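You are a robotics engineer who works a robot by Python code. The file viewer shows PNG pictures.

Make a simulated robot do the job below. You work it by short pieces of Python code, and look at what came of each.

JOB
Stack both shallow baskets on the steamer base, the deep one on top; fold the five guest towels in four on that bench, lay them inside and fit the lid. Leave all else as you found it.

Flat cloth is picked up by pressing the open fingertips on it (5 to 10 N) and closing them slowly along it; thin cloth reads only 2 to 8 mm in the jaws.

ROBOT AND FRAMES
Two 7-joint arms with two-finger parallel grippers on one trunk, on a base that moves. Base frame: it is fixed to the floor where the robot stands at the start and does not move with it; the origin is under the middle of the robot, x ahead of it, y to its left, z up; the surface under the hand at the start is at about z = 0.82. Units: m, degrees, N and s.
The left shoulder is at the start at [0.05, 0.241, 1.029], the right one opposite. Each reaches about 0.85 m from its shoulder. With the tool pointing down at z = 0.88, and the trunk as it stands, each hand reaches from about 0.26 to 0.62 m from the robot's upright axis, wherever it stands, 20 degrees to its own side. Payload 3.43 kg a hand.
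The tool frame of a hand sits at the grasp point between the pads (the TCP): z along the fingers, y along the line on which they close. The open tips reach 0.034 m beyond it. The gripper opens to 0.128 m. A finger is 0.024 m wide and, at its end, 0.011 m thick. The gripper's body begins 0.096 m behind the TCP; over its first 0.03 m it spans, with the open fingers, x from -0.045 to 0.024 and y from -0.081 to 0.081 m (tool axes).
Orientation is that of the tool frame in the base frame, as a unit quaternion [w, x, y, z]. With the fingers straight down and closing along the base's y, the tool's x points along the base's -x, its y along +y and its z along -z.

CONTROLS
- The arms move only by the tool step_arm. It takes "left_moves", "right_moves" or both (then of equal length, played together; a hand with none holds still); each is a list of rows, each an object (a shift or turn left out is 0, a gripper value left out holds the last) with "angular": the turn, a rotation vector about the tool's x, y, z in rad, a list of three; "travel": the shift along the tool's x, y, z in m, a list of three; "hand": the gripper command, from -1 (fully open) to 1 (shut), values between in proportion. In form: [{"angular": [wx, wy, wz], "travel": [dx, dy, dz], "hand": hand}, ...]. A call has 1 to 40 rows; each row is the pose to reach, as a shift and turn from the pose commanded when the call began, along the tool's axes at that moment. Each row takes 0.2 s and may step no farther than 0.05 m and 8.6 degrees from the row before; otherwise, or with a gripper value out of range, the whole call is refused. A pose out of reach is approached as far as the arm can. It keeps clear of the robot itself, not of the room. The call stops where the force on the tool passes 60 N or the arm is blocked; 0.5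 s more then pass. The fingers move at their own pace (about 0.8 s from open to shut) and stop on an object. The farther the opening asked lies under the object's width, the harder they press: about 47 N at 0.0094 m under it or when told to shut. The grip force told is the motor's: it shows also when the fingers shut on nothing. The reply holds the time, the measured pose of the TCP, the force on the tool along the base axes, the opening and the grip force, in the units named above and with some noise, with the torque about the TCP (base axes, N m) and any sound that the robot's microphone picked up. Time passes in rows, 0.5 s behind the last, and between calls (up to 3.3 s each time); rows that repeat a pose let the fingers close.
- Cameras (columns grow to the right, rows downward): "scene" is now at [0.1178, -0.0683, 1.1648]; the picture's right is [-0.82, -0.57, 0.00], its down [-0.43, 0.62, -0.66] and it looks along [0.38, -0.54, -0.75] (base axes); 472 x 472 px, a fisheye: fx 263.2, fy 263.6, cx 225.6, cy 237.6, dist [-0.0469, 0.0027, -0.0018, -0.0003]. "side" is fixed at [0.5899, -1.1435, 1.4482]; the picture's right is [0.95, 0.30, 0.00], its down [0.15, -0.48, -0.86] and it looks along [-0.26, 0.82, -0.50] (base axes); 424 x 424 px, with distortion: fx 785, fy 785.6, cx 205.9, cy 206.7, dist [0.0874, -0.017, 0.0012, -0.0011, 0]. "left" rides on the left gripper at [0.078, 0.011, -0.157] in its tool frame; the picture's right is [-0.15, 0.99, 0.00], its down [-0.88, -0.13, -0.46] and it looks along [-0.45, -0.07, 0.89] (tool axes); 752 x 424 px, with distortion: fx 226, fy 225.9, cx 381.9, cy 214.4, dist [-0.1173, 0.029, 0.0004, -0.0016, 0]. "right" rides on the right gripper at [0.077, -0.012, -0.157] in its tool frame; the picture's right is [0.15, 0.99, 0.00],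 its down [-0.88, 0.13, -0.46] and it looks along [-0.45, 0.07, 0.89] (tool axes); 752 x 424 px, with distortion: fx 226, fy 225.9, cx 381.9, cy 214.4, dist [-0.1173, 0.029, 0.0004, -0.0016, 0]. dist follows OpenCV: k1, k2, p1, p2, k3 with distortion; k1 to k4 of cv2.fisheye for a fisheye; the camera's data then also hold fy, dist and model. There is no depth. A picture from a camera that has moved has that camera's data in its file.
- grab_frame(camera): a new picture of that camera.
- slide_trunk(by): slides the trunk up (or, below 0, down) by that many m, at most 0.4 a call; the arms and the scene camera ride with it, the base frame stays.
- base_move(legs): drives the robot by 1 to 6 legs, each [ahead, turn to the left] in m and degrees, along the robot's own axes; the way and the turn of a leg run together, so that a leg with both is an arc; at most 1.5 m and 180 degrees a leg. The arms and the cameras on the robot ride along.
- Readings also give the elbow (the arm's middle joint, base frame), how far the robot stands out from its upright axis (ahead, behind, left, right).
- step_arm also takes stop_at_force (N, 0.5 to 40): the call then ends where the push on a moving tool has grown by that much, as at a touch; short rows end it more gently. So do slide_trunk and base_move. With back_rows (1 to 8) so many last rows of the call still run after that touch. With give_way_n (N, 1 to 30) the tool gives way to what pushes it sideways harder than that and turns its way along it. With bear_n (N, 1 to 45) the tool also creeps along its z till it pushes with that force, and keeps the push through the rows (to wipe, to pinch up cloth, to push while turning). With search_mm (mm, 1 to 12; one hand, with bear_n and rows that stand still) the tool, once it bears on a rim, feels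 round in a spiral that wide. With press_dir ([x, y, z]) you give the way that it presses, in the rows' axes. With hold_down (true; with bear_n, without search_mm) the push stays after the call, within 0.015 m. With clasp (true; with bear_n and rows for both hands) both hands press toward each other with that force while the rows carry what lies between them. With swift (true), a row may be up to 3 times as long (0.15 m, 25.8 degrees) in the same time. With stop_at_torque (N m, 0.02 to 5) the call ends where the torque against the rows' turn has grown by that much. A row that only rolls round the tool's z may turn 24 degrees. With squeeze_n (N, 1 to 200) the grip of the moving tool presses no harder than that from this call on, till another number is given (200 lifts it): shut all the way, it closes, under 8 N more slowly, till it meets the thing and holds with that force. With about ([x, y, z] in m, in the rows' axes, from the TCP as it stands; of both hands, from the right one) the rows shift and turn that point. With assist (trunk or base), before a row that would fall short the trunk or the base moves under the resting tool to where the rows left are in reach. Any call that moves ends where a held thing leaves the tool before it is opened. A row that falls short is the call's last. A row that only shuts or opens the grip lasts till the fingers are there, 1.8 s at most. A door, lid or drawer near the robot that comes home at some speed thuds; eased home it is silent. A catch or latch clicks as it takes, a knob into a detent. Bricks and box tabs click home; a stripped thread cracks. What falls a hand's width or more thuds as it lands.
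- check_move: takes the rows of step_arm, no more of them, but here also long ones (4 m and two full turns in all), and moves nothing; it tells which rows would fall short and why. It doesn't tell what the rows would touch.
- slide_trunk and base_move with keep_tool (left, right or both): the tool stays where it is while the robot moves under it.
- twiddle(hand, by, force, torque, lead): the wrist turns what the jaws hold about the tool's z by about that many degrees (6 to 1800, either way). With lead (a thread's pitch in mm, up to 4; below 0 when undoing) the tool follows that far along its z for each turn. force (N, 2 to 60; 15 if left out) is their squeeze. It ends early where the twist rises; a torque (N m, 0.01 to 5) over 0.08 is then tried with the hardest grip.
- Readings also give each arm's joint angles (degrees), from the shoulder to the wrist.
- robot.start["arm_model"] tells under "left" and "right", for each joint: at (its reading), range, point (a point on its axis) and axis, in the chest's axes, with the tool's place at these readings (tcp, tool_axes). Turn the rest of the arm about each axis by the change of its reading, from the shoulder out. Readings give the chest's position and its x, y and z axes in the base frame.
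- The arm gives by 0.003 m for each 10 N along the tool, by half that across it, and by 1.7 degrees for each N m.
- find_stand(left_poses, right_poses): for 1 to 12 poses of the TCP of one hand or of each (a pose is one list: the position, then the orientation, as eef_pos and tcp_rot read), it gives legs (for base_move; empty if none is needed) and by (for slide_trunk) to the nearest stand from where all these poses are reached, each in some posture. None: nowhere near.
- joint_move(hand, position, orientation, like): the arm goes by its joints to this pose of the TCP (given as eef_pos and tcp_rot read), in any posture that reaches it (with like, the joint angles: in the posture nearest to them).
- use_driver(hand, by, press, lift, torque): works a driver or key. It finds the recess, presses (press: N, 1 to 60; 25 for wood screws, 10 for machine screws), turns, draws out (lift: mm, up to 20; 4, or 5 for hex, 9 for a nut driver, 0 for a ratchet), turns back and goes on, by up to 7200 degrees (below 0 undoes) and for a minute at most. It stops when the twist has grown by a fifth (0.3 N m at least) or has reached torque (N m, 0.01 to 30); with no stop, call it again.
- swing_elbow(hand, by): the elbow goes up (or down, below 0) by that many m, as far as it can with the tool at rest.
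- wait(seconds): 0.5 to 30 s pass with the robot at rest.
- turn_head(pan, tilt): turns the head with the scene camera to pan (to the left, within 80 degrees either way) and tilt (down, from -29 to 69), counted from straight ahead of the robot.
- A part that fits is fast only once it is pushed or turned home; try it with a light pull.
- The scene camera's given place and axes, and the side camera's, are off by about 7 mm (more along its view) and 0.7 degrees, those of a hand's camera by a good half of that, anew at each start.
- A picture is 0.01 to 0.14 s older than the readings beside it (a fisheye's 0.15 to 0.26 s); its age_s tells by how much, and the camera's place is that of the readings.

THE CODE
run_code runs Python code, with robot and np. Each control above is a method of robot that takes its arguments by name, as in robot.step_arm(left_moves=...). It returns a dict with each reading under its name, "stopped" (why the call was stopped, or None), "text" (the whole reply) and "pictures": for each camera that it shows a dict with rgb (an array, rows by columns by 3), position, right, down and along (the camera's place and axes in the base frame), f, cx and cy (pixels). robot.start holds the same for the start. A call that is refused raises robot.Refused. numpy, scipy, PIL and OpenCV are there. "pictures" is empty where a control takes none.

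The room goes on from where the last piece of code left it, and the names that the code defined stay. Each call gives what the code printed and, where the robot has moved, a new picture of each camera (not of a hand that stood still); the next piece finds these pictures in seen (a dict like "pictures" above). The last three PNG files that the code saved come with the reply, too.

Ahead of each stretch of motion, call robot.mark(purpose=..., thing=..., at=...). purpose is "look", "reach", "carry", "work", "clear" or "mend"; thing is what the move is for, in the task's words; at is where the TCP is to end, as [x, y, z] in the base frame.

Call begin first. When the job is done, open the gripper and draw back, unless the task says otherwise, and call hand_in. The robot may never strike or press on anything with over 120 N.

Request:
begin()

```text
The code runs in /workdir/runs/start0.
time_s: 0.0
left_eef_pos: [0.2954, 0.1686, 0.6315]
left_tcp_rot: [0.372, 0.079, 0.922, -0.073]
left_force: [0.0, 0.0, 0.0]
left_ft_torque: [0.0, 0.0, 0.0]
left_opening: 0.1281
left_finger_force: 0.1
left_joint angles: [-45.5, 9.6, -11.0, 140.1, 0.2, -49.2, 4.2]
left_elbow: [-0.155, 0.289, 0.8]
right_eef_pos: [0.3299, -0.3863, 0.9581]
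right_tcp_rot: [-0.001, 0.0, 1.0, 0.0]
right_force: [0.0, 0.0, 0.0]
right_ft_torque: [0.0, 0.0, 0.0]
right_opening: 0.1281
right_finger_force: 0.0
right_joint angles: [6.5, 126.4, 3.9, 116.2, 127.5, -83.8, 23.2]
right_elbow: [0.049, -0.49, 1.215]
trunk travel left (down, up): [-0.2, 0.201]
robot x, y, heading: [-0.0026, 0.001, -0.0]
stands out: [0.38, 0.28, 0.34, 0.56]
chest position: [0.0, -0.0, 1.0286]
chest axes: [[1.0, 0.0, 0.0], [0.0, 1.0, 0.0], [0.0, 0.0, 1.0]]
head pan, tilt: [-55.1, 48.9]
at 0 s; pictures: scene, right, left, side
```

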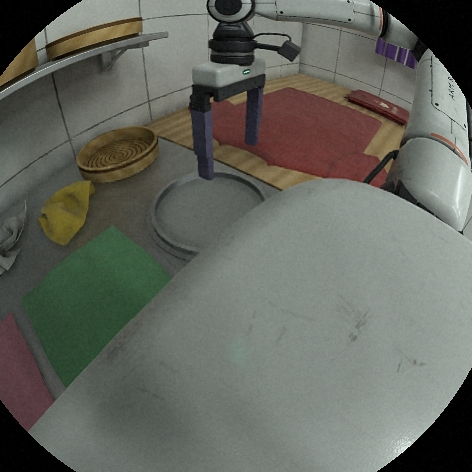

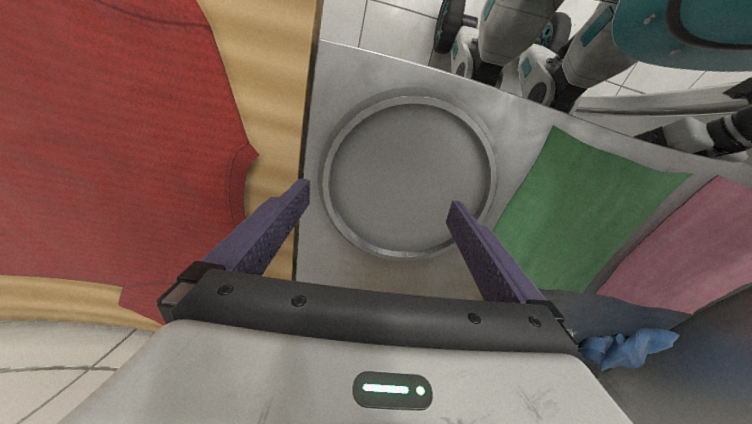

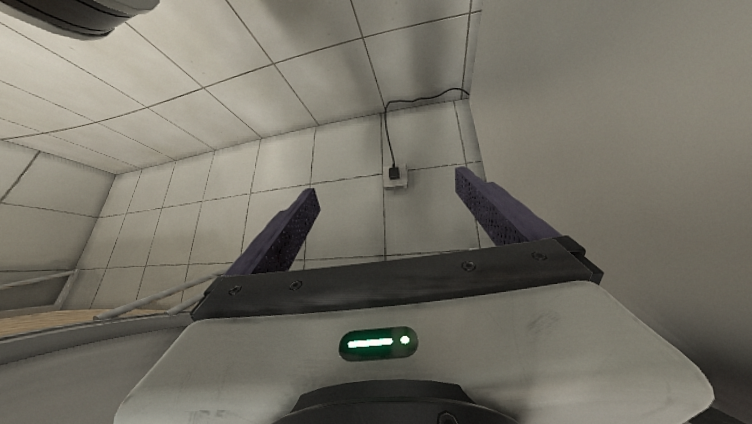

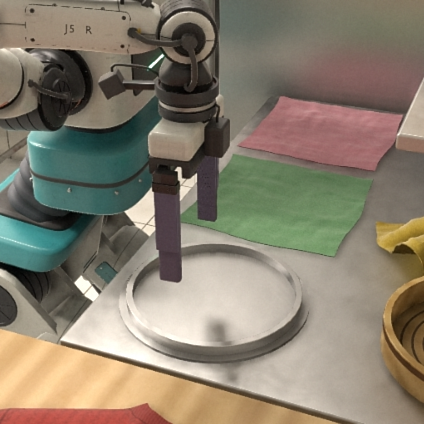

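```python
import json
s=robot.start
for k,v in s.items():
    if k!='pictures': print(k, v)
for c,p in s['pictures'].items():
    print(c,{k:(v if k!='rgb' else v.shape) for k,v in p.items()})
print([m for m in dir(robot) if not m.startswith('_')])
import os; print(os.getcwd(), os.listdir('.'))
from PIL import Image
Image.fromarray(s['pictures']['scene']['rgb']).resize((1416,1416),Image.LANCZOS).save('a.png')
Image.fromarray(s['pictures']['side']['rgb']).resize((1272,1272),Image.LANCZOS).save('b.png')
Image.fromarray(s['pictures']['right']['rgb']).resize((1504,848),Image.LANCZOS).save('c.png')
```

```text
stopped None
text time_s: 0.0
left_eef_pos: [0.2954, 0.1686, 0.6315]
left_tcp_rot: [0.372, 0.079, 0.922, -0.073]
left_force: [0.0, 0.0, 0.0]
left_ft_torque: [0.0, 0.0, 0.0]
left_opening: 0.1281
left_finger_force: 0.1
left_joint angles: [-45.5, 9.6, -11.0, 140.1, 0.2, -49.2, 4.2]
left_elbow: [-0.155, 0.289, 0.8]
right_eef_pos: [0.3299, -0.3863, 0.9581]
right_tcp_rot: [-0.001, 0.0, 1.0, 0.0]
right_force: [0.0, 0.0, 0.0]
right_ft_torque: [0.0, 0.0, 0.0]
right_opening: 0.1281
right_finger_force: 0.0
right_joint angles: [6.5, 126.4, 3.9, 116.2, 127.5, -83.8, 23.2]
right_elbow: [0.049, -0.49, 1.215]
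trunk travel left (down, up): [-0.2, 0.201]
robot x, y, heading: [-0.0026, 0.001, -0.0]
stands out: [0.38, 0.28, 0.34, 0.56]
chest position: [0.0, -0.0, 1.0286]
chest axes: [[1.0, 0.0, 0.0], [0.0, 1.0, 0.0], [0.0, 0.0, 1.0]]
head pan, tilt: [-55.1, 48.9]
time_s 0.0
left_eef_pos [0.2954, 0.1686, 0.6315]
left_tcp_rot [0.372, 0.079, 0.922, -0.073]
left_force [0.0, 0.0, 0.0]
left_ft_torque [0.0, 0.0, 0.0]
left_opening 0.1281
left_finger_force 0.1
left_joint angles [-45.5, 9.6, -11.0, 140.1, 0.2, -49.2, 4.2]
left_elbow [-0.155, 0.289, 0.8]
right_eef_pos [0.3299, -0.3863, 0.9581]
right_tcp_rot [-0.001, 0.0, 1.0, 0.0]
right_force [0.0, 0.0, 0.0]
right_ft_torque [0.0, 0.0, 0.0]
right_opening 0.1281
right_finger_force 0.0
right_joint angles [6.5, 126.4, 3.9, 116.2, 127.5, -83.8, 23.2]
right_elbow [0.049, -0.49, 1.215]
trunk travel left (down, up) [-0.2, 0.201]
robot x, y, heading [-0.0026, 0.001, -0.0]
stands out [0.38, 0.28, 0.34, 0.56]
chest position [0.0, -0.0, 1.0286]
chest axes [[1.0, 0.0, 0.0], [0.0, 1.0, 0.0], [0.0, 0.0, 1.0]]
head pan, tilt [-55.1, 48.9]
arm_model {'left': {'at': [-45.55, 9.64, -10.97, 140.08, 0.16, -49.24, 4.19], 'range': [[-66.0, 170.0], [-23.0, 147.0], [-147.0, 147.0], [2.0, 144.0], [-164.0, 164.0], [-115.0, 115.0], [-172.0, 172.0]], 'point': [[0.05, 0.1768, 0.0], [0.05, 0.2412, 0.0], [-0.0154, 0.2567, -0.0642], [-0.1549, 0.2893, -0.2285], [-0.0609, 0.2647, -0.2422], [0.1362, 0.2139, -0.2288], [0.1733, 0.2033, -0.268]], 'axis': [[0.0, -1.0, 0.0], [0.7003, 0.0, -0.7138], [0.7037, -0.1675, 0.6905], [-0.2507, -0.9678, 0.0208], [-0.9663, 0.2489, -0.0655], [-0.2508, -0.9677, 0.0235], [-0.6744, 0.1921, 0.7129]], 'slides': [False, False, False, False, False, False, False], 'tcp': [0.2954, 0.1686, -0.3971], 'tool_axes': [[-0.7109, 0.0919, -0.6973], [0.1994, 0.9771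, -0.0746], [0.6744, -0.1921, -0.7129]]}, 'right': {'at': [6.54, 126.43, 3.91, 116.17, 127.47, -83.8, 23.19], 'range': [[-66.0, 170.0], [-23.0, 147.0], [-147.0, 147.0], [2.0, 144.0], [-164.0, 164.0], [-115.0, 115.0], [-172.0, 172.0]], 'point': [[0.05, -0.1767, 0.0], [0.05, -0.2411, 0.0], [0.0437, -0.316, 0.0549], [0.0487, -0.4898, 0.1862], [0.1439, -0.4663, 0.1878], [0.3303, -0.3865, 0.1655], [0.3303, -0.3864, 0.1105]], 'axis': [[0.0, -1.0, 0.0], [-0.9935, 0.0, -0.1138], [-0.0676, -0.8046, 0.5899], [-0.1592, 0.5924, 0.7898], [0.9138, 0.3913, -0.1093], [0.3935, -0.9193, -0.0013], [-0.0017, 0.0007, -1.0]], 'slides': [False, False, False, False, False, False, False], 'tcp': [0.3299, -0.3863, -0.0705], 'tool_axes': [[-1.0, 0.0003, 0.0017], [0.0003, 1.0, 0.0007], [-0.0017, 0.0007, -1.0]]}}
scene {'position': array([ 0.1178, -0.0683,  1.1648]), 'right': array([-0.8197, -0.5727,  0.    ]), 'down': array([-0.4314,  0.6175, -0.6577]), 'along': array([ 0.3767, -0.5391, -0.7533]), 'f': 263.2, 'cx': 225.6, 'cy': 237.6, 'fy': 263.6, 'dist': array([-0.0469,  0.0027, -0.0018, -0.0003]), 'model': 'fisheye', 'age_s': 0.191, 'rgb': (472, 472, 3)}
right {'position': array([ 0.2529, -0.3972,  1.1151]), 'right': array([-0.1467,  0.9892,  0.0017]), 'down': array([0.8807, 0.1298, 0.4554]), 'along': array([ 0.4502,  0.0683, -0.8903]), 'f': 226.0, 'cx': 381.9, 'cy': 214.4, 'fy': 225.9, 'dist': array([-0.1173,  0.029 ,  0.0004, -0.0016,  0.    ]), 'model': 'radial', 'age_s': 0.043, 'rgb': (424, 752, 3)}
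left {'position': array([0.1374, 0.2171, 0.6882]), 'right': array([0.3009, 0.9532, 0.0293]), 'down': array([ 0.2918, -0.1212,  0.9488]), 'along': array([ 0.9079, -0.277 , -0.3147]), 'f': 226.0, 'cx': 381.9, 'cy': 214.4, 'fy': 225.9, 'dist': array([-0.1173,  0.029 ,  0.0004, -0.0016,  0.    ]), 'model': 'radial', 'age_s': 0.048, 'rgb': (424, 752, 3)}
side {'position': array([ 0.5899, -1.1435,  1.4482]), 'right': array([0.9536, 0.3011, 0.    ]), 'down': array([ 0.1516, -0.4802, -0.864 ]), 'along': array([-0.2601,  0.8239, -0.5035]), 'f': 785.0, 'cx': 205.9, 'cy': 206.7, 'fy': 785.6, 'dist': array([ 0.0874, -0.017 ,  0.0012, -0.0011,  0.    ]), 'model': 'radial', 'age_s': 0.067, 'rgb': (424, 424, 3)}
['Refused', 'start']
/workdir/runs/start0 ['now.json', '.link', '.new', '.mark', '.shown', 'printed.txt', 'pics']
at 0 s; pictures: a.png, b.png, c.png
```

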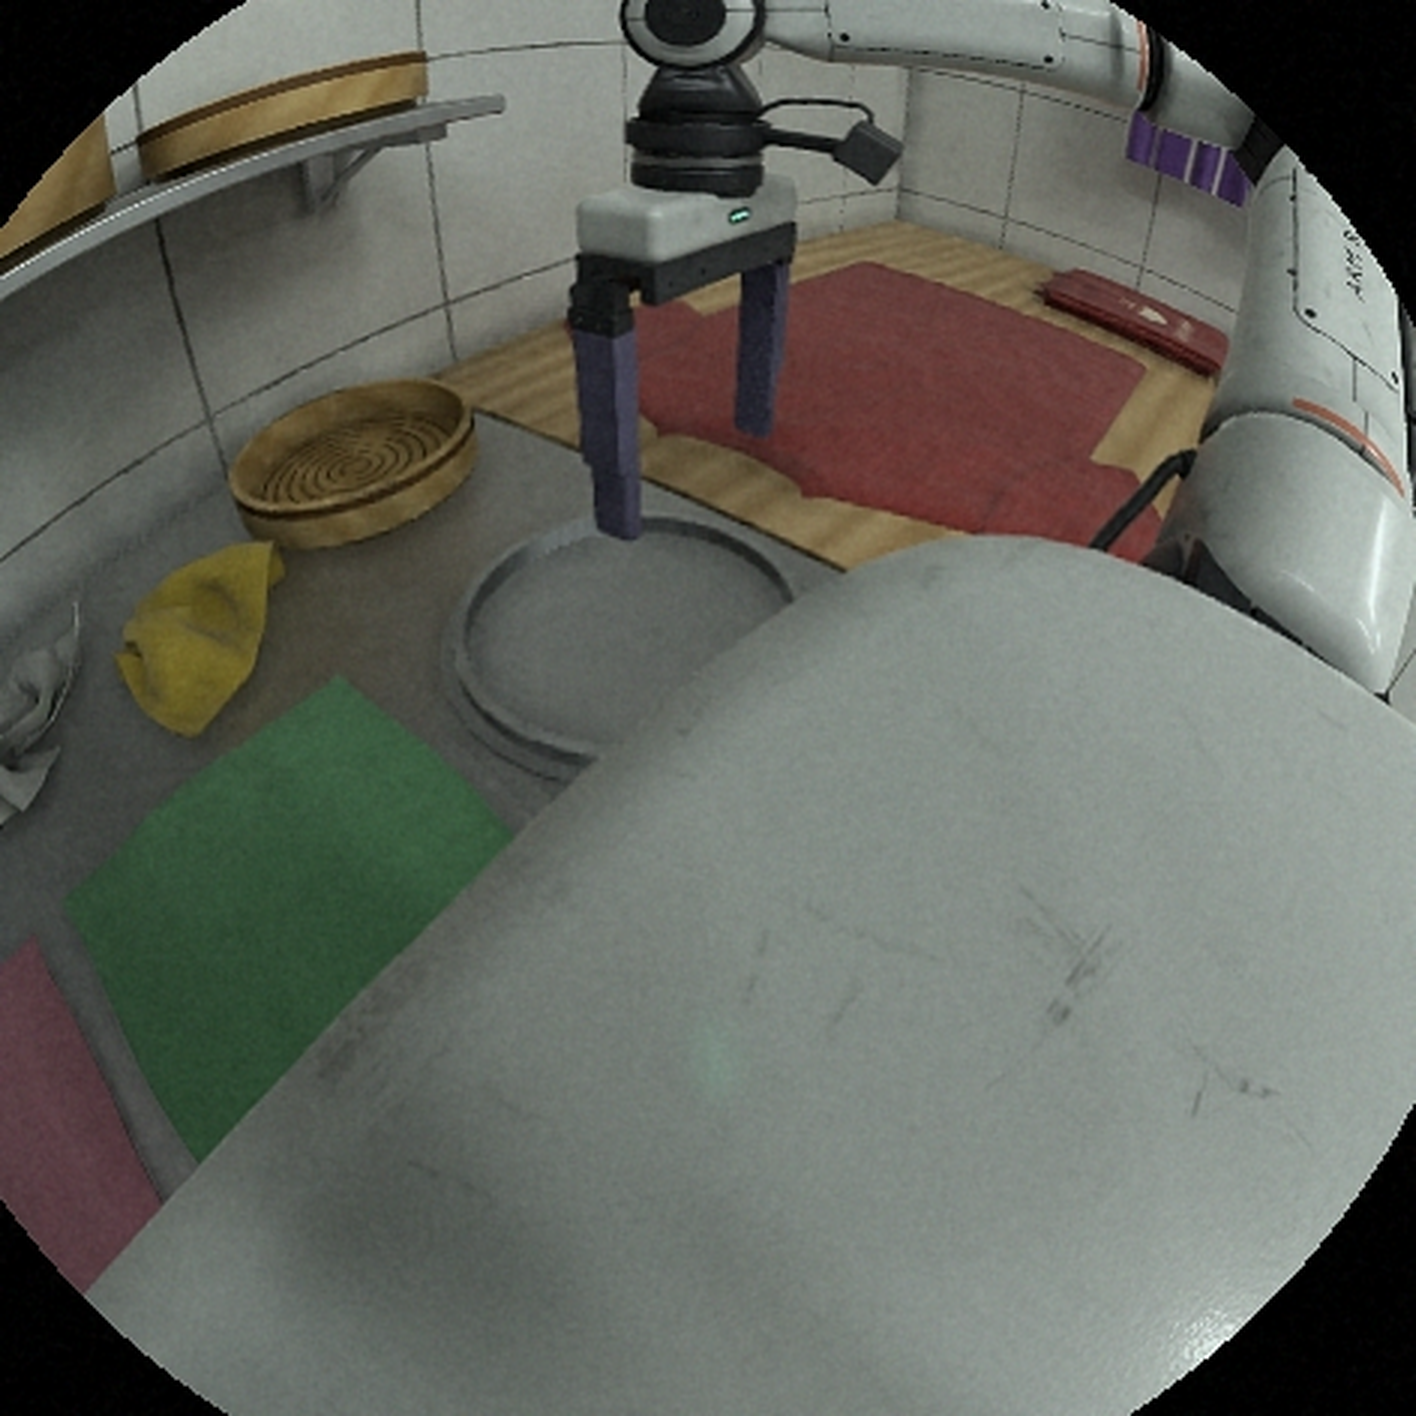

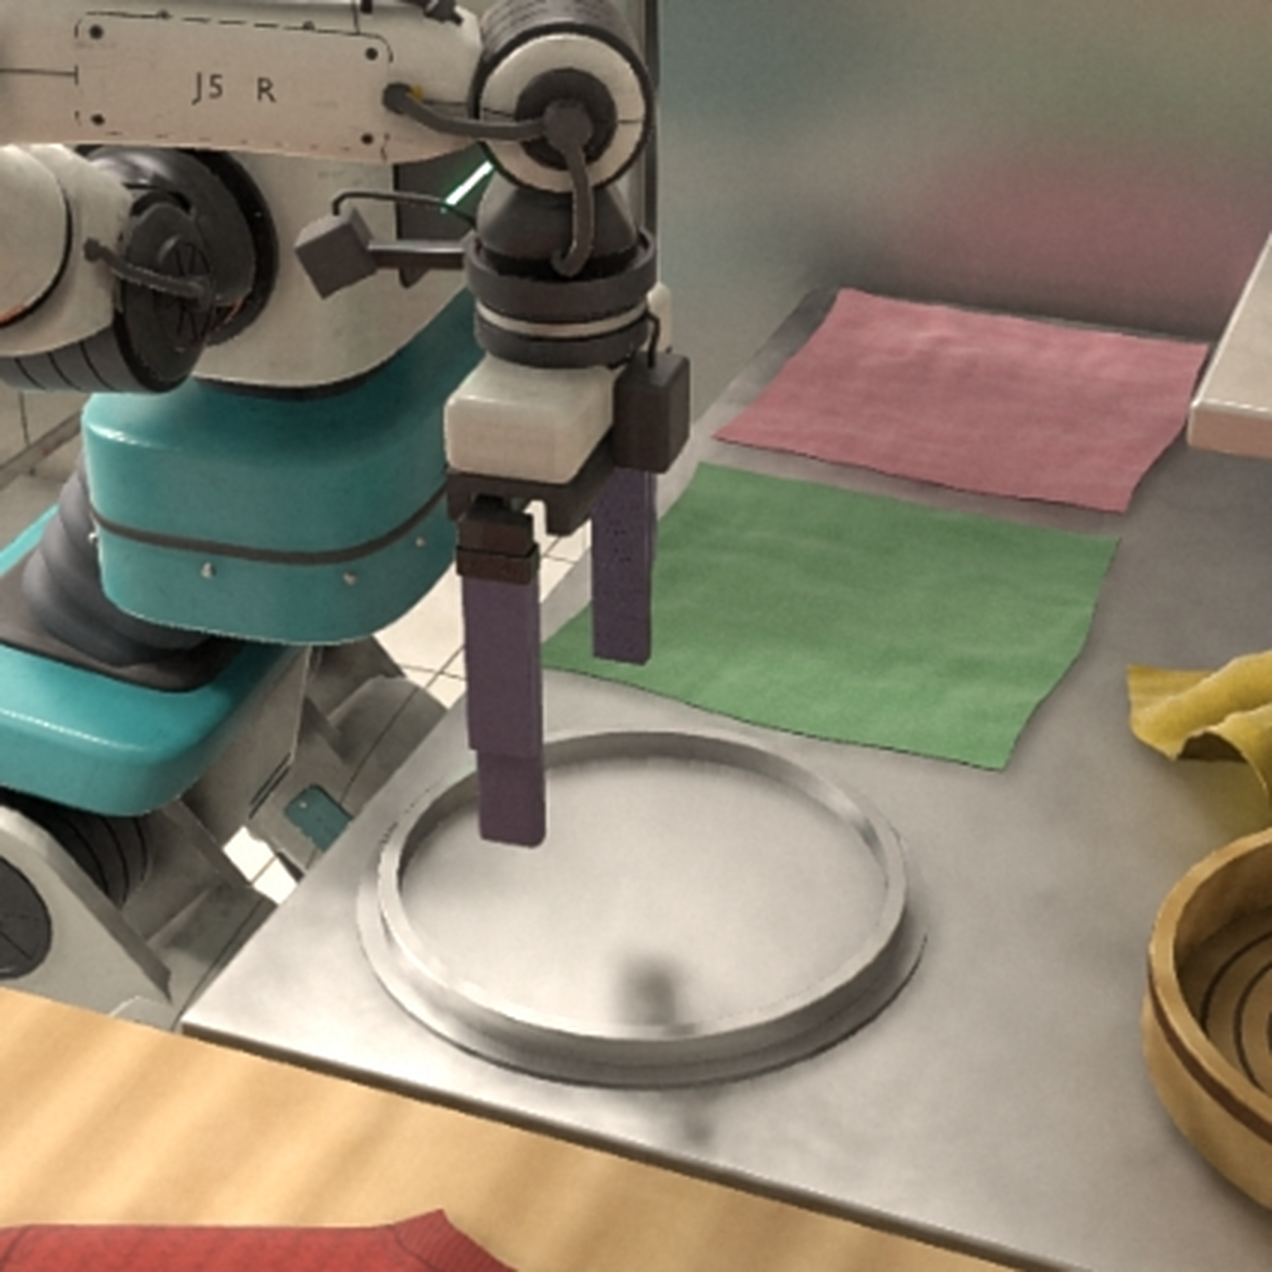

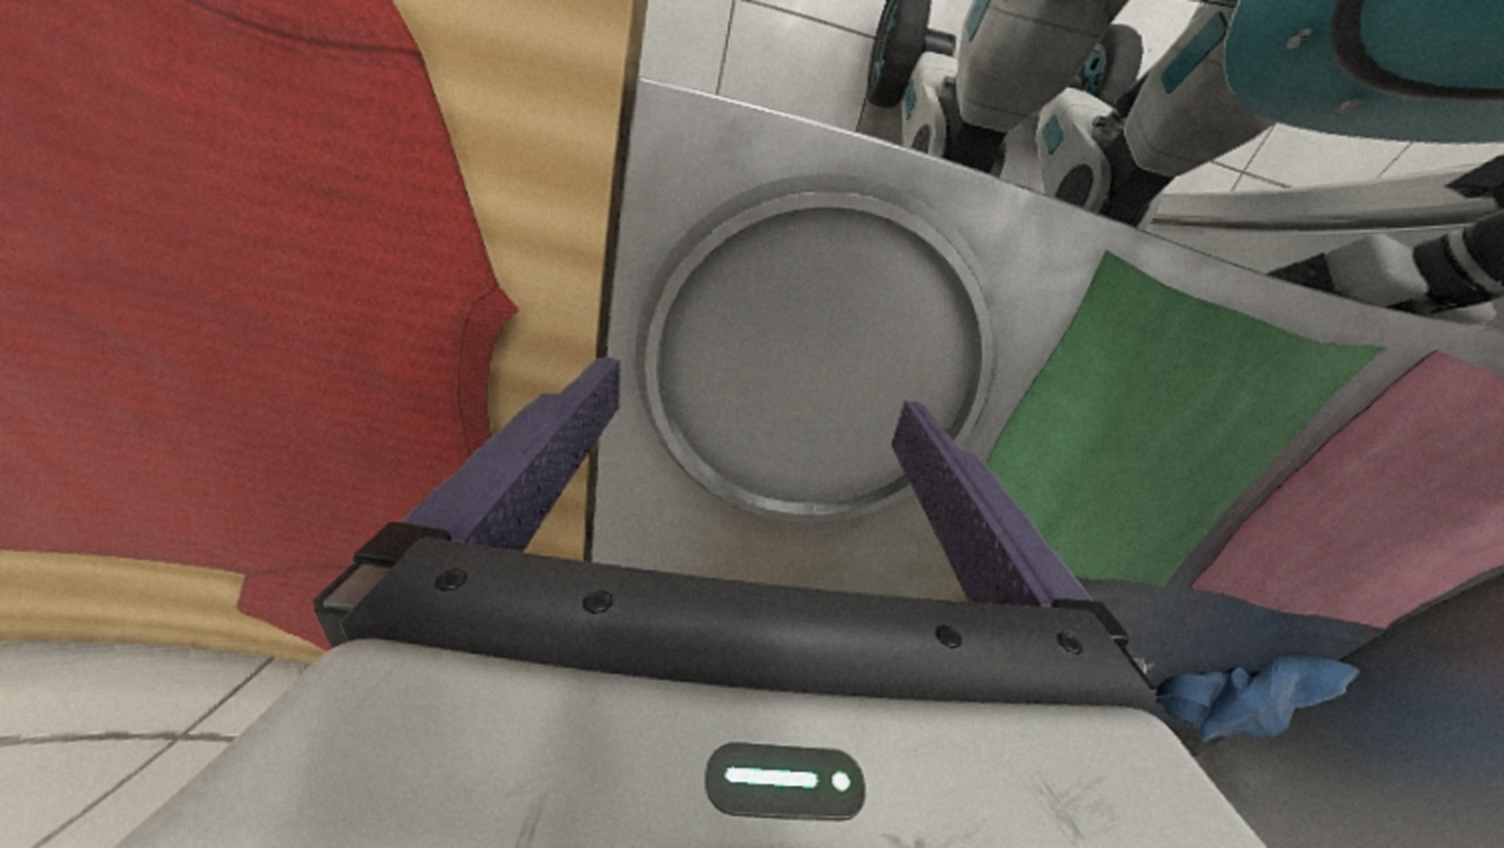

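```python
import cv2
from scipy.spatial.transform import Rotation as Rot
from PIL import Image, ImageDraw
def save(p,name,scale=2,crop=None):
    im=Image.fromarray(p['rgb'] if isinstance(p,dict) else p)
    if crop: im=im.crop(crop)
    im.resize((int(im.width*scale),int(im.height*scale)),Image.LANCZOS).save(name)
def Kd(p):
    return np.array([[p['f'],0,p['cx']],[0,p.get('fy',p['f']),p['cy']],[0,0,1.]]),np.array(p['dist'],float)
def Rc(p): return np.stack([p['right'],p['down'],p['along']],1)
def rays(p,uv):
    uv=np.array(uv,float).reshape(-1,1,2); K,d=Kd(p)
    if p['model']=='fisheye': n=cv2.fisheye.undistortPoints(uv,K,d.reshape(4,1))
    else: n=cv2.undistortPointsIter(uv,K,d,None,None,(3,100,1e-9))
    n=n.reshape(-1,2); v=np.c_[n,np.ones(len(n))]@Rc(p).T
    return v/np.linalg.norm(v,axis=1,keepdims=True)
def onz(p,uv,z):
    v=rays(p,uv); t=(z-p['position'][2])/v[:,2]
    return p['position']+v*t[:,None]
def proj(p,P):
    P=np.array(P,float).reshape(-1,3); c=(P-p['position'])@Rc(p); K,d=Kd(p)
    if p['model']=='fisheye':
        r=np.hypot(c[:,0],c[:,1]); th=np.arctan2(r,c[:,2]); td=th*(1+d[0]*th**2+d[1]*th**4+d[2]*th**6+d[3]*th**8)
        s=td/np.maximum(r,1e-9); uv=np.c_[K[0,0]*c[:,0]*s+K[0,2],K[1,1]*c[:,1]*s+K[1,2]]
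        uv[th>1.4]=-1e4
        return uv
    x=c[:,0]/c[:,2]; y=c[:,1]/c[:,2]; r2=x*x+y*y; f=1+d[0]*r2+d[1]*r2*r2+d[4]*r2**3
    xd=x*f+2*d[2]*x*y+d[3]*(r2+2*x*x); yd=y*f+d[2]*(r2+2*y*y)+2*d[3]*x*y
    uv=np.c_[K[0,0]*xd+K[0,2],K[1,1]*yd+K[1,2]]
    uv[c[:,2]<=0.01]=-1e4
    return uv
def tri(obs):
    A=np.zeros((3,3)); b=np.zeros(3); L=[]
    for p,uv in obs:
        v=rays(p,[uv])[0]; M=np.eye(3)-np.outer(v,v); A+=M; b+=M@p['position']; L.append((M,p['position']))
    X=np.linalg.solve(A,b)
    return X,[float(np.linalg.norm(M@(X-o))) for M,o in L]
def ortho(p,name,z=0.82,xr=(0.1,0.9),yr=(-0.7,0.4),res=0.001,grid=0.05,gain=1.0,marks=None):
    # picture: up = +x, right = -y
    xs=np.arange(xr[1],xr[0],-res); ys=np.arange(yr[1],yr[0],-res)
    X,Y=np.meshgrid(xs,ys,indexing='ij')
    uv=proj(p,np.c_[X.ravel(),Y.ravel(),np.full(X.size,z)]).astype(np.float32).reshape(X.shape+(2,))
    o=cv2.remap(p['rgb'],uv[...,0],uv[...,1],cv2.INTER_CUBIC)
    o=np.clip(o.astype(float)*gain,0,255).astype(np.uint8)
    im=Image.fromarray(o); dr=ImageDraw.Draw(im,'RGBA')
    if grid:
        for x in np.arange(np.ceil(xr[0]/grid)*grid,xr[1],grid):
            r=(xr[1]-x)/res; dr.line([(0,r),(im.width,r)],fill=(0,255,255,60)); dr.text((2,r),'%.2f'%x,fill=(255,255,0))
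        for y in np.arange(np.ceil(yr[0]/grid)*grid,yr[1],grid):
            c=(yr[1]-y)/res; dr.line([(c,0),(c,im.height)],fill=(0,255,255,60)); dr.text((c+1,2),'%.2f'%y,fill=(255,255,0))
    if marks is not None:
        for m in marks:
            r=(xr[1]-m[0])/res; c=(yr[1]-m[1])/res; dr.ellipse([c-2,r-2,c+2,r+2],fill=(255,0,0))
    if name: im.save(name)
    return im
P0=robot.start['pictures']
robot.mark(purpose="look",thing="bench, towels and baskets",at=[0.3299,-0.3863,0.9581])
r=robot.turn_head(pan=0,tilt=30)
print(r['text'], list(r['pictures']))
S1=robot.grab_frame(camera='scene')
print(S1.keys())
S1=S1['pictures']['scene']
save(S1,'a.png',3)
```

```text
time_s: 1.6
left_eef_pos: [0.2954, 0.1686, 0.6316]
left_tcp_rot: [0.372, 0.079, 0.922, -0.073]
left_force: [0.0, 0.1, 0.0]
left_ft_torque: [-0.01, 0.01, 0.0]
left_opening: 0.1281
left_finger_force: 0.0
left_joint angles: [-45.5, 9.6, -11.0, 140.1, 0.2, -49.2, 4.2]
left_elbow: [-0.155, 0.289, 0.8]
right_eef_pos: [0.33, -0.3863, 0.9581]
right_tcp_rot: [-0.001, 0.0, 1.0, 0.0]
right_force: [0.0, -0.1, -0.1]
right_ft_torque: [0.0, 0.0, 0.0]
right_opening: 0.1281
right_finger_force: 0.1
right_joint angles: [6.5, 126.4, 3.9, 116.2, 127.5, -83.8, 23.2]
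right_elbow: [0.049, -0.49, 1.215]
trunk travel left (down, up): [-0.2, 0.201]
robot x, y, heading: [-0.0026, 0.001, -0.0]
stands out: [0.38, 0.28, 0.34, 0.56]
chest position: [0.0, -0.0, 1.0286]
chest axes: [[1.0, 0.0, 0.0], [0.0, 1.0, 0.0], [0.0, 0.0, 1.0]]
head pan, tilt: [-0.1, 30.1] []
dict_keys(['stopped', 'text', 'taken', 'pictures'])
at 2 s; pictures: scene, side, a.png
```

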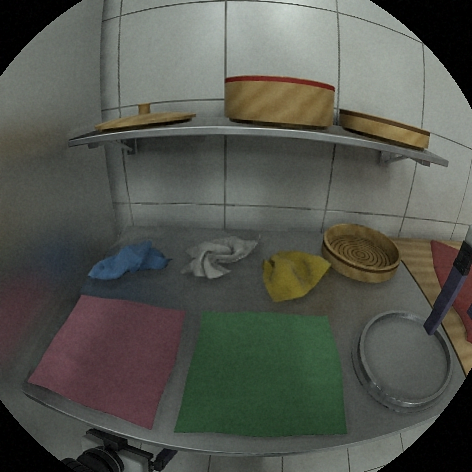

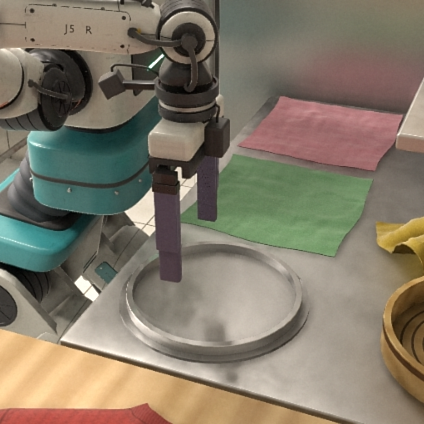

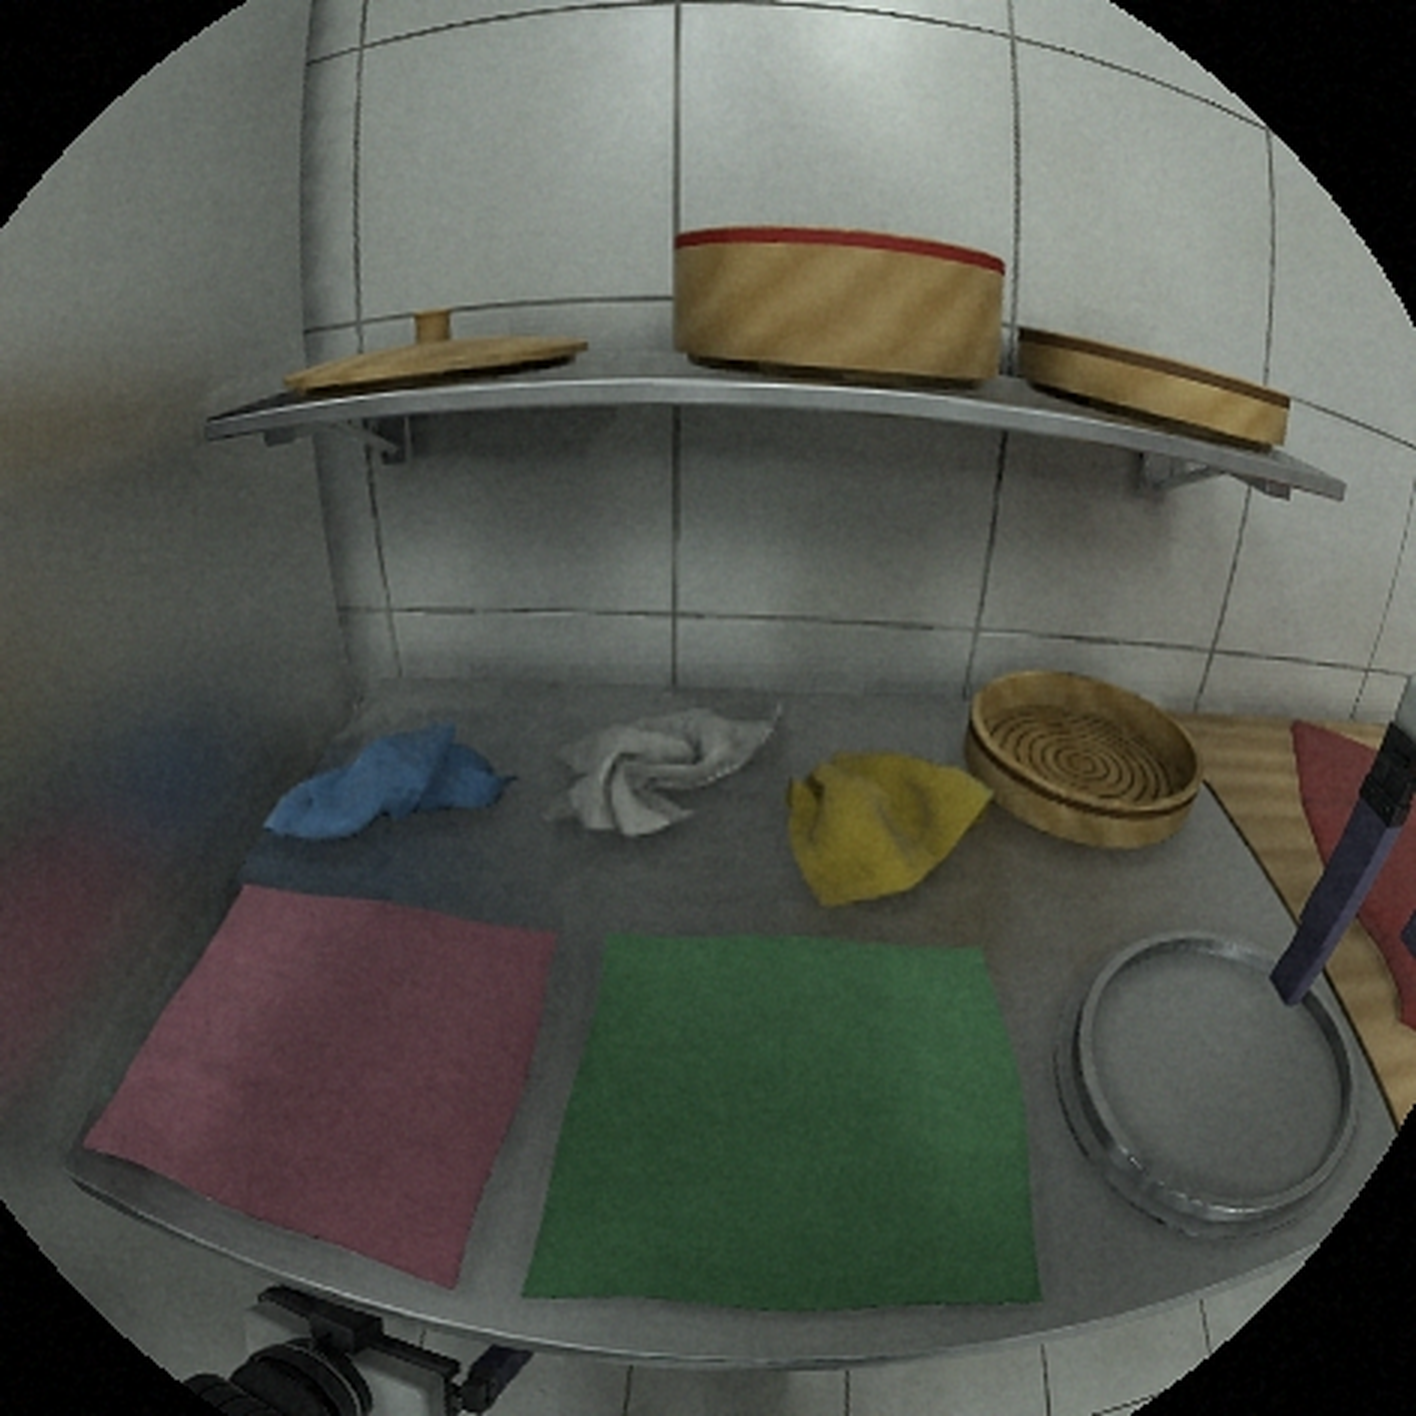

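```python
def avg(cam,n=6):
    ps=[robot.grab_frame(camera=cam)['pictures'][cam] for _ in range(n)]
    p=dict(ps[-1]); p['rgb']=np.mean([q['rgb'].astype(float) for q in ps],0).round().astype(np.uint8); return p
S1=avg('scene'); D1=avg('side'); R1=avg('right')
print({k:v for k,v in S1.items() if k!='rgb'})
ortho(S1,'a.png',gain=1.5,xr=(0.1,0.95),yr=(-0.7,0.5))
ortho(D1,'b.png',xr=(0.1,0.95),yr=(-0.7,0.5))
ortho(R1,'c.png',xr=(0.1,0.95),yr=(-0.7,0.5))
print(robot.grab_frame(camera='side')['text'])
```

```text
{'position': array([ 1.6750e-01, -1.0000e-04,  1.1947e+00]), 'right': array([-0.0013, -1.    ,  0.    ]), 'down': array([-5.014e-01,  7.000e-04, -8.652e-01]), 'along': array([ 0.8652, -0.0012, -0.5014]), 'f': 263.2, 'cx': 225.6, 'cy': 237.6, 'fy': 263.6, 'dist': array([-0.0469,  0.0027, -0.0018, -0.0003]), 'model': 'fisheye', 'age_s': 0.194}
taken
at 2 s; pictures: a.png, b.png, c.png
```

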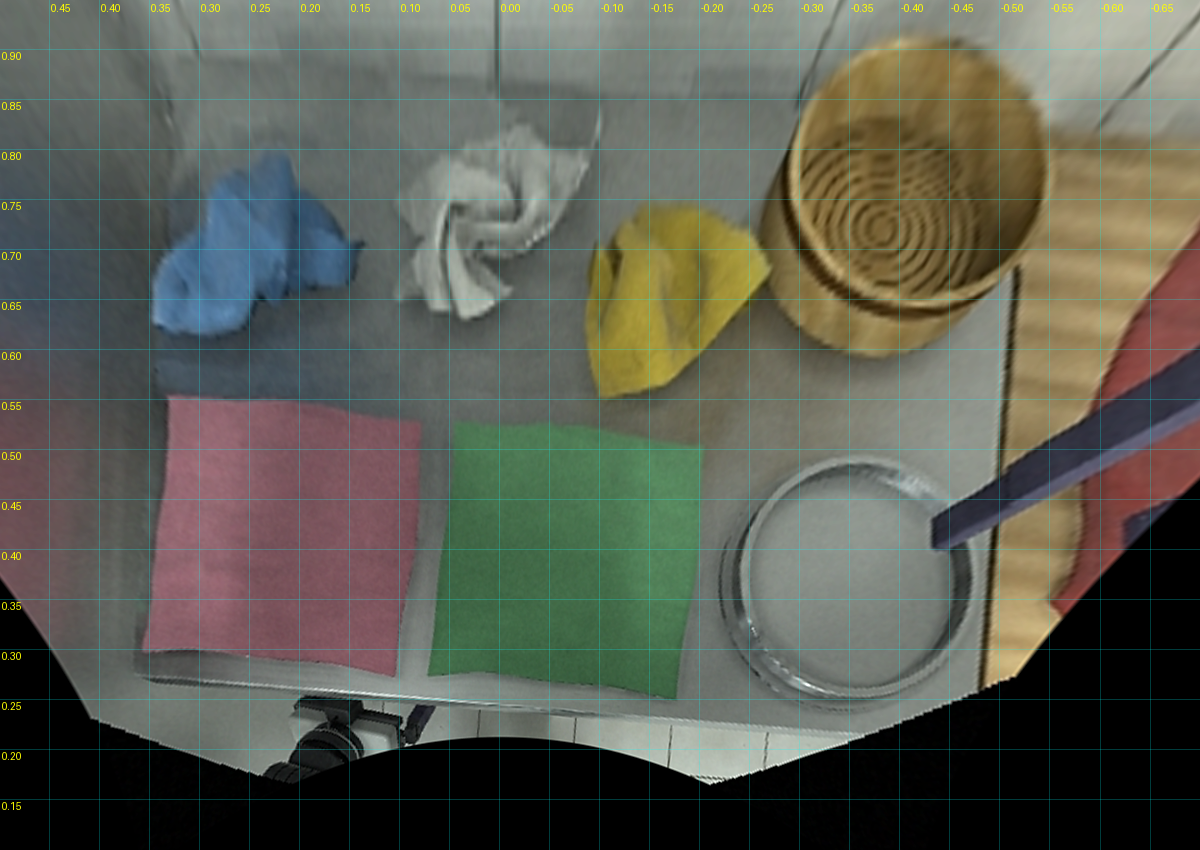

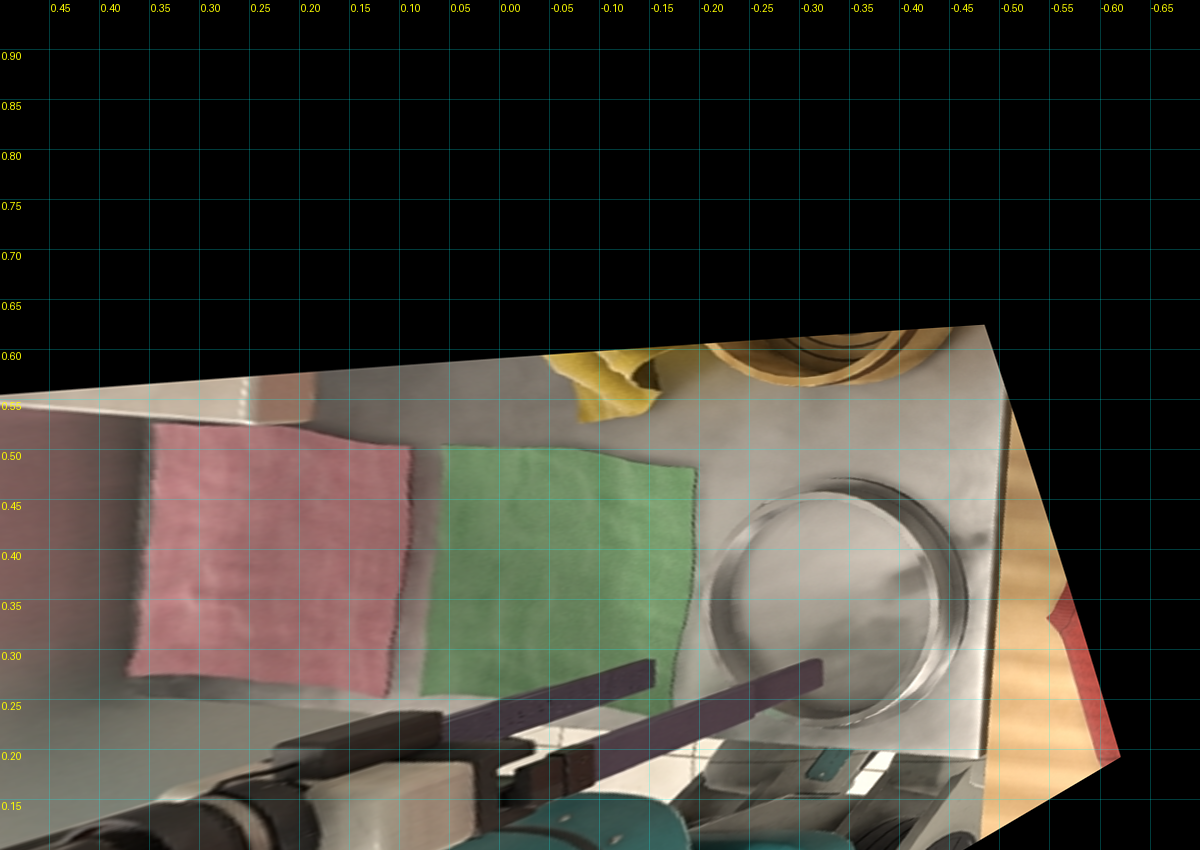

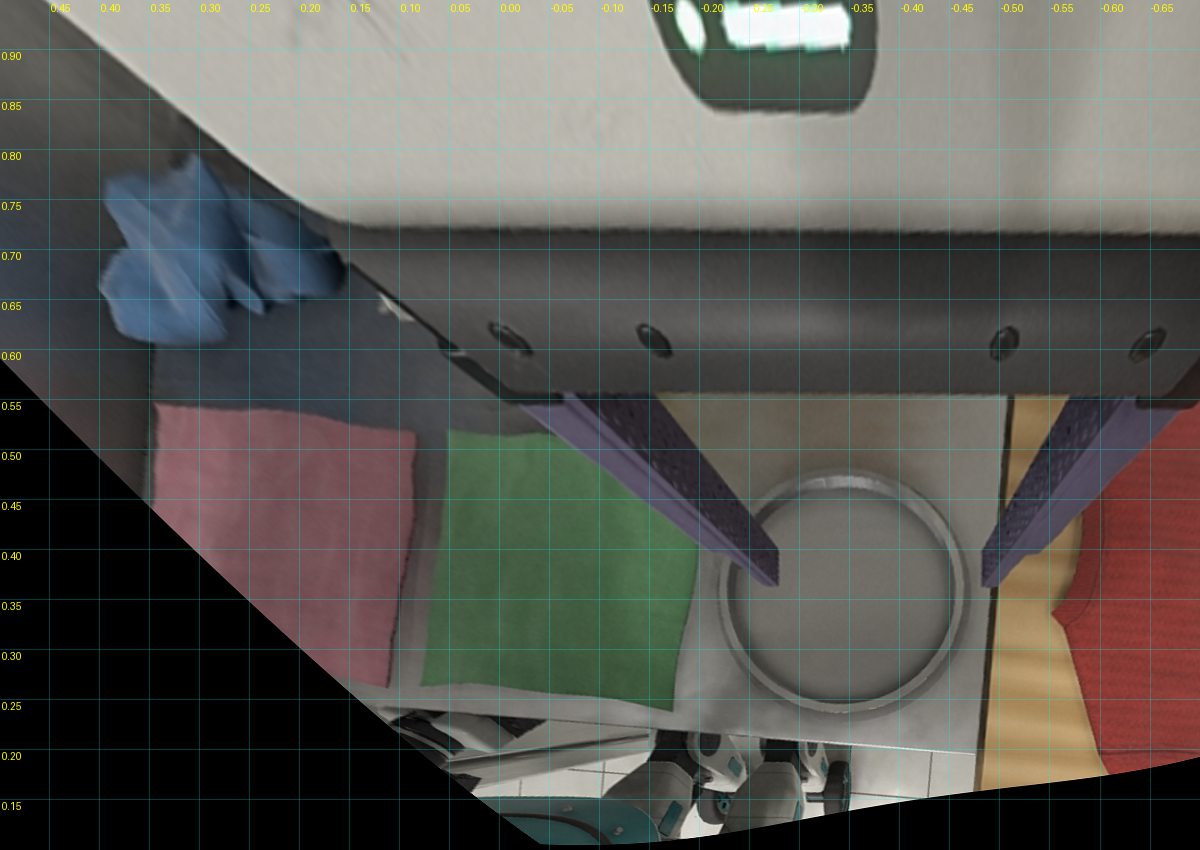

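```python
def qR(q): return Rot.from_quat([q[1],q[2],q[3],q[0]]).as_matrix()
def Rq(R):
    q=Rot.from_matrix(R).as_quat(); return [float(q[3]),float(q[0]),float(q[1]),float(q[2])]
def tips(st,h):
    R=qR(st[h+'_tcp_rot']); p=np.array(st[h+'_eef_pos']); o=st[h+'_opening']/2
    L=[[x,s*(o+t),0.034] for s in(-1,1) for t in (0,0.011) for x in(-0.012,0.012)]
    return p+np.array(L)@R.T
def zoom(p,box,sc,pts=None,gain=1.0,grid=10):
    im=Image.fromarray(np.clip(p['rgb']*float(gain),0,255).astype(np.uint8)).crop(box); im=im.resize((int(im.width*sc),int(im.height*sc)),Image.BICUBIC)
    dr=ImageDraw.Draw(im,'RGBA')
    if grid:
        for u in range(-(-box[0]//grid)*grid,box[2],grid):
            c=(u-box[0]+.5)*sc; dr.line([(c,0),(c,im.height)],fill=(0,255,255,45)); dr.text((c+1,0),str(u),fill=(255,255,0))
        for v in range(-(-box[1]//grid)*grid,box[3],grid):
            c=(v-box[1]+.5)*sc; dr.line([(0,c),(im.width,c)],fill=(0,255,255,45)); dr.text((0,c),str(v),fill=(255,255,0))
    if pts is not None:
        for i,(u,v) in enumerate(pts):
            a=(u-box[0]+.5)*sc; b=(v-box[1]+.5)*sc; dr.ellipse([a-1.5,b-1.5,a+1.5,b+1.5],fill=(255,0,0))
    return im
def hcat(ims,name):
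    W=sum(i.width for i in ims); H=max(i.height for i in ims); o=Image.new('RGB',(W,H)); x=0
    for i in ims: o.paste(i,(x,0)); x+=i.width
    if name: o.save(name)
    return o
st=r; S0=P0['scene']
T=tips(st,'right')
for p in (D1,S0,S1,R1): print(proj(p,T).round(1).tolist())
hcat([zoom(D1,(145,190,235,300),8,proj(D1,T)),zoom(S0,(185,110,275,190),8,proj(S0,T),1.5)],'a.png')
hcat([zoom(R1,(280,160,330,220),10,proj(R1,T),1.5),zoom(R1,(430,185,480,245),10,proj(R1,T),1.5),zoom(S1,(410,300,460,350),10,proj(S1,T),1.8)],'b.png')
zoom(S1,(50,60,472,200),4,None,1.5,20).save('c.png')
```

```text
[[181.6, 278.8], [161.9, 275.1], [178.5, 284.2], [158.6, 280.4], [214.3, 223.0], [196.5, 220.1], [216.8, 218.8], [199.2, 215.9]]
[[244.2, 145.0], [255.2, 148.7], [247.2, 142.9], [258.1, 146.5], [201.2, 176.8], [213.4, 181.8], [196.7, 180.2], [209.0, 185.4]]
[[469.7, 317.1], [475.3, 325.6], [472.3, 316.0], [477.9, 324.4], [430.9, 331.1], [437.0, 341.8], [426.6, 332.4], [432.8, 343.3]]
[[310.5, 197.7], [310.8, 172.8], [298.7, 196.1], [298.4, 171.2], [445.0, 215.6], [452.0, 192.6], [455.8, 217.1], [463.2, 194.4]]
at 2 s; pictures: a.png, b.png, c.png
```

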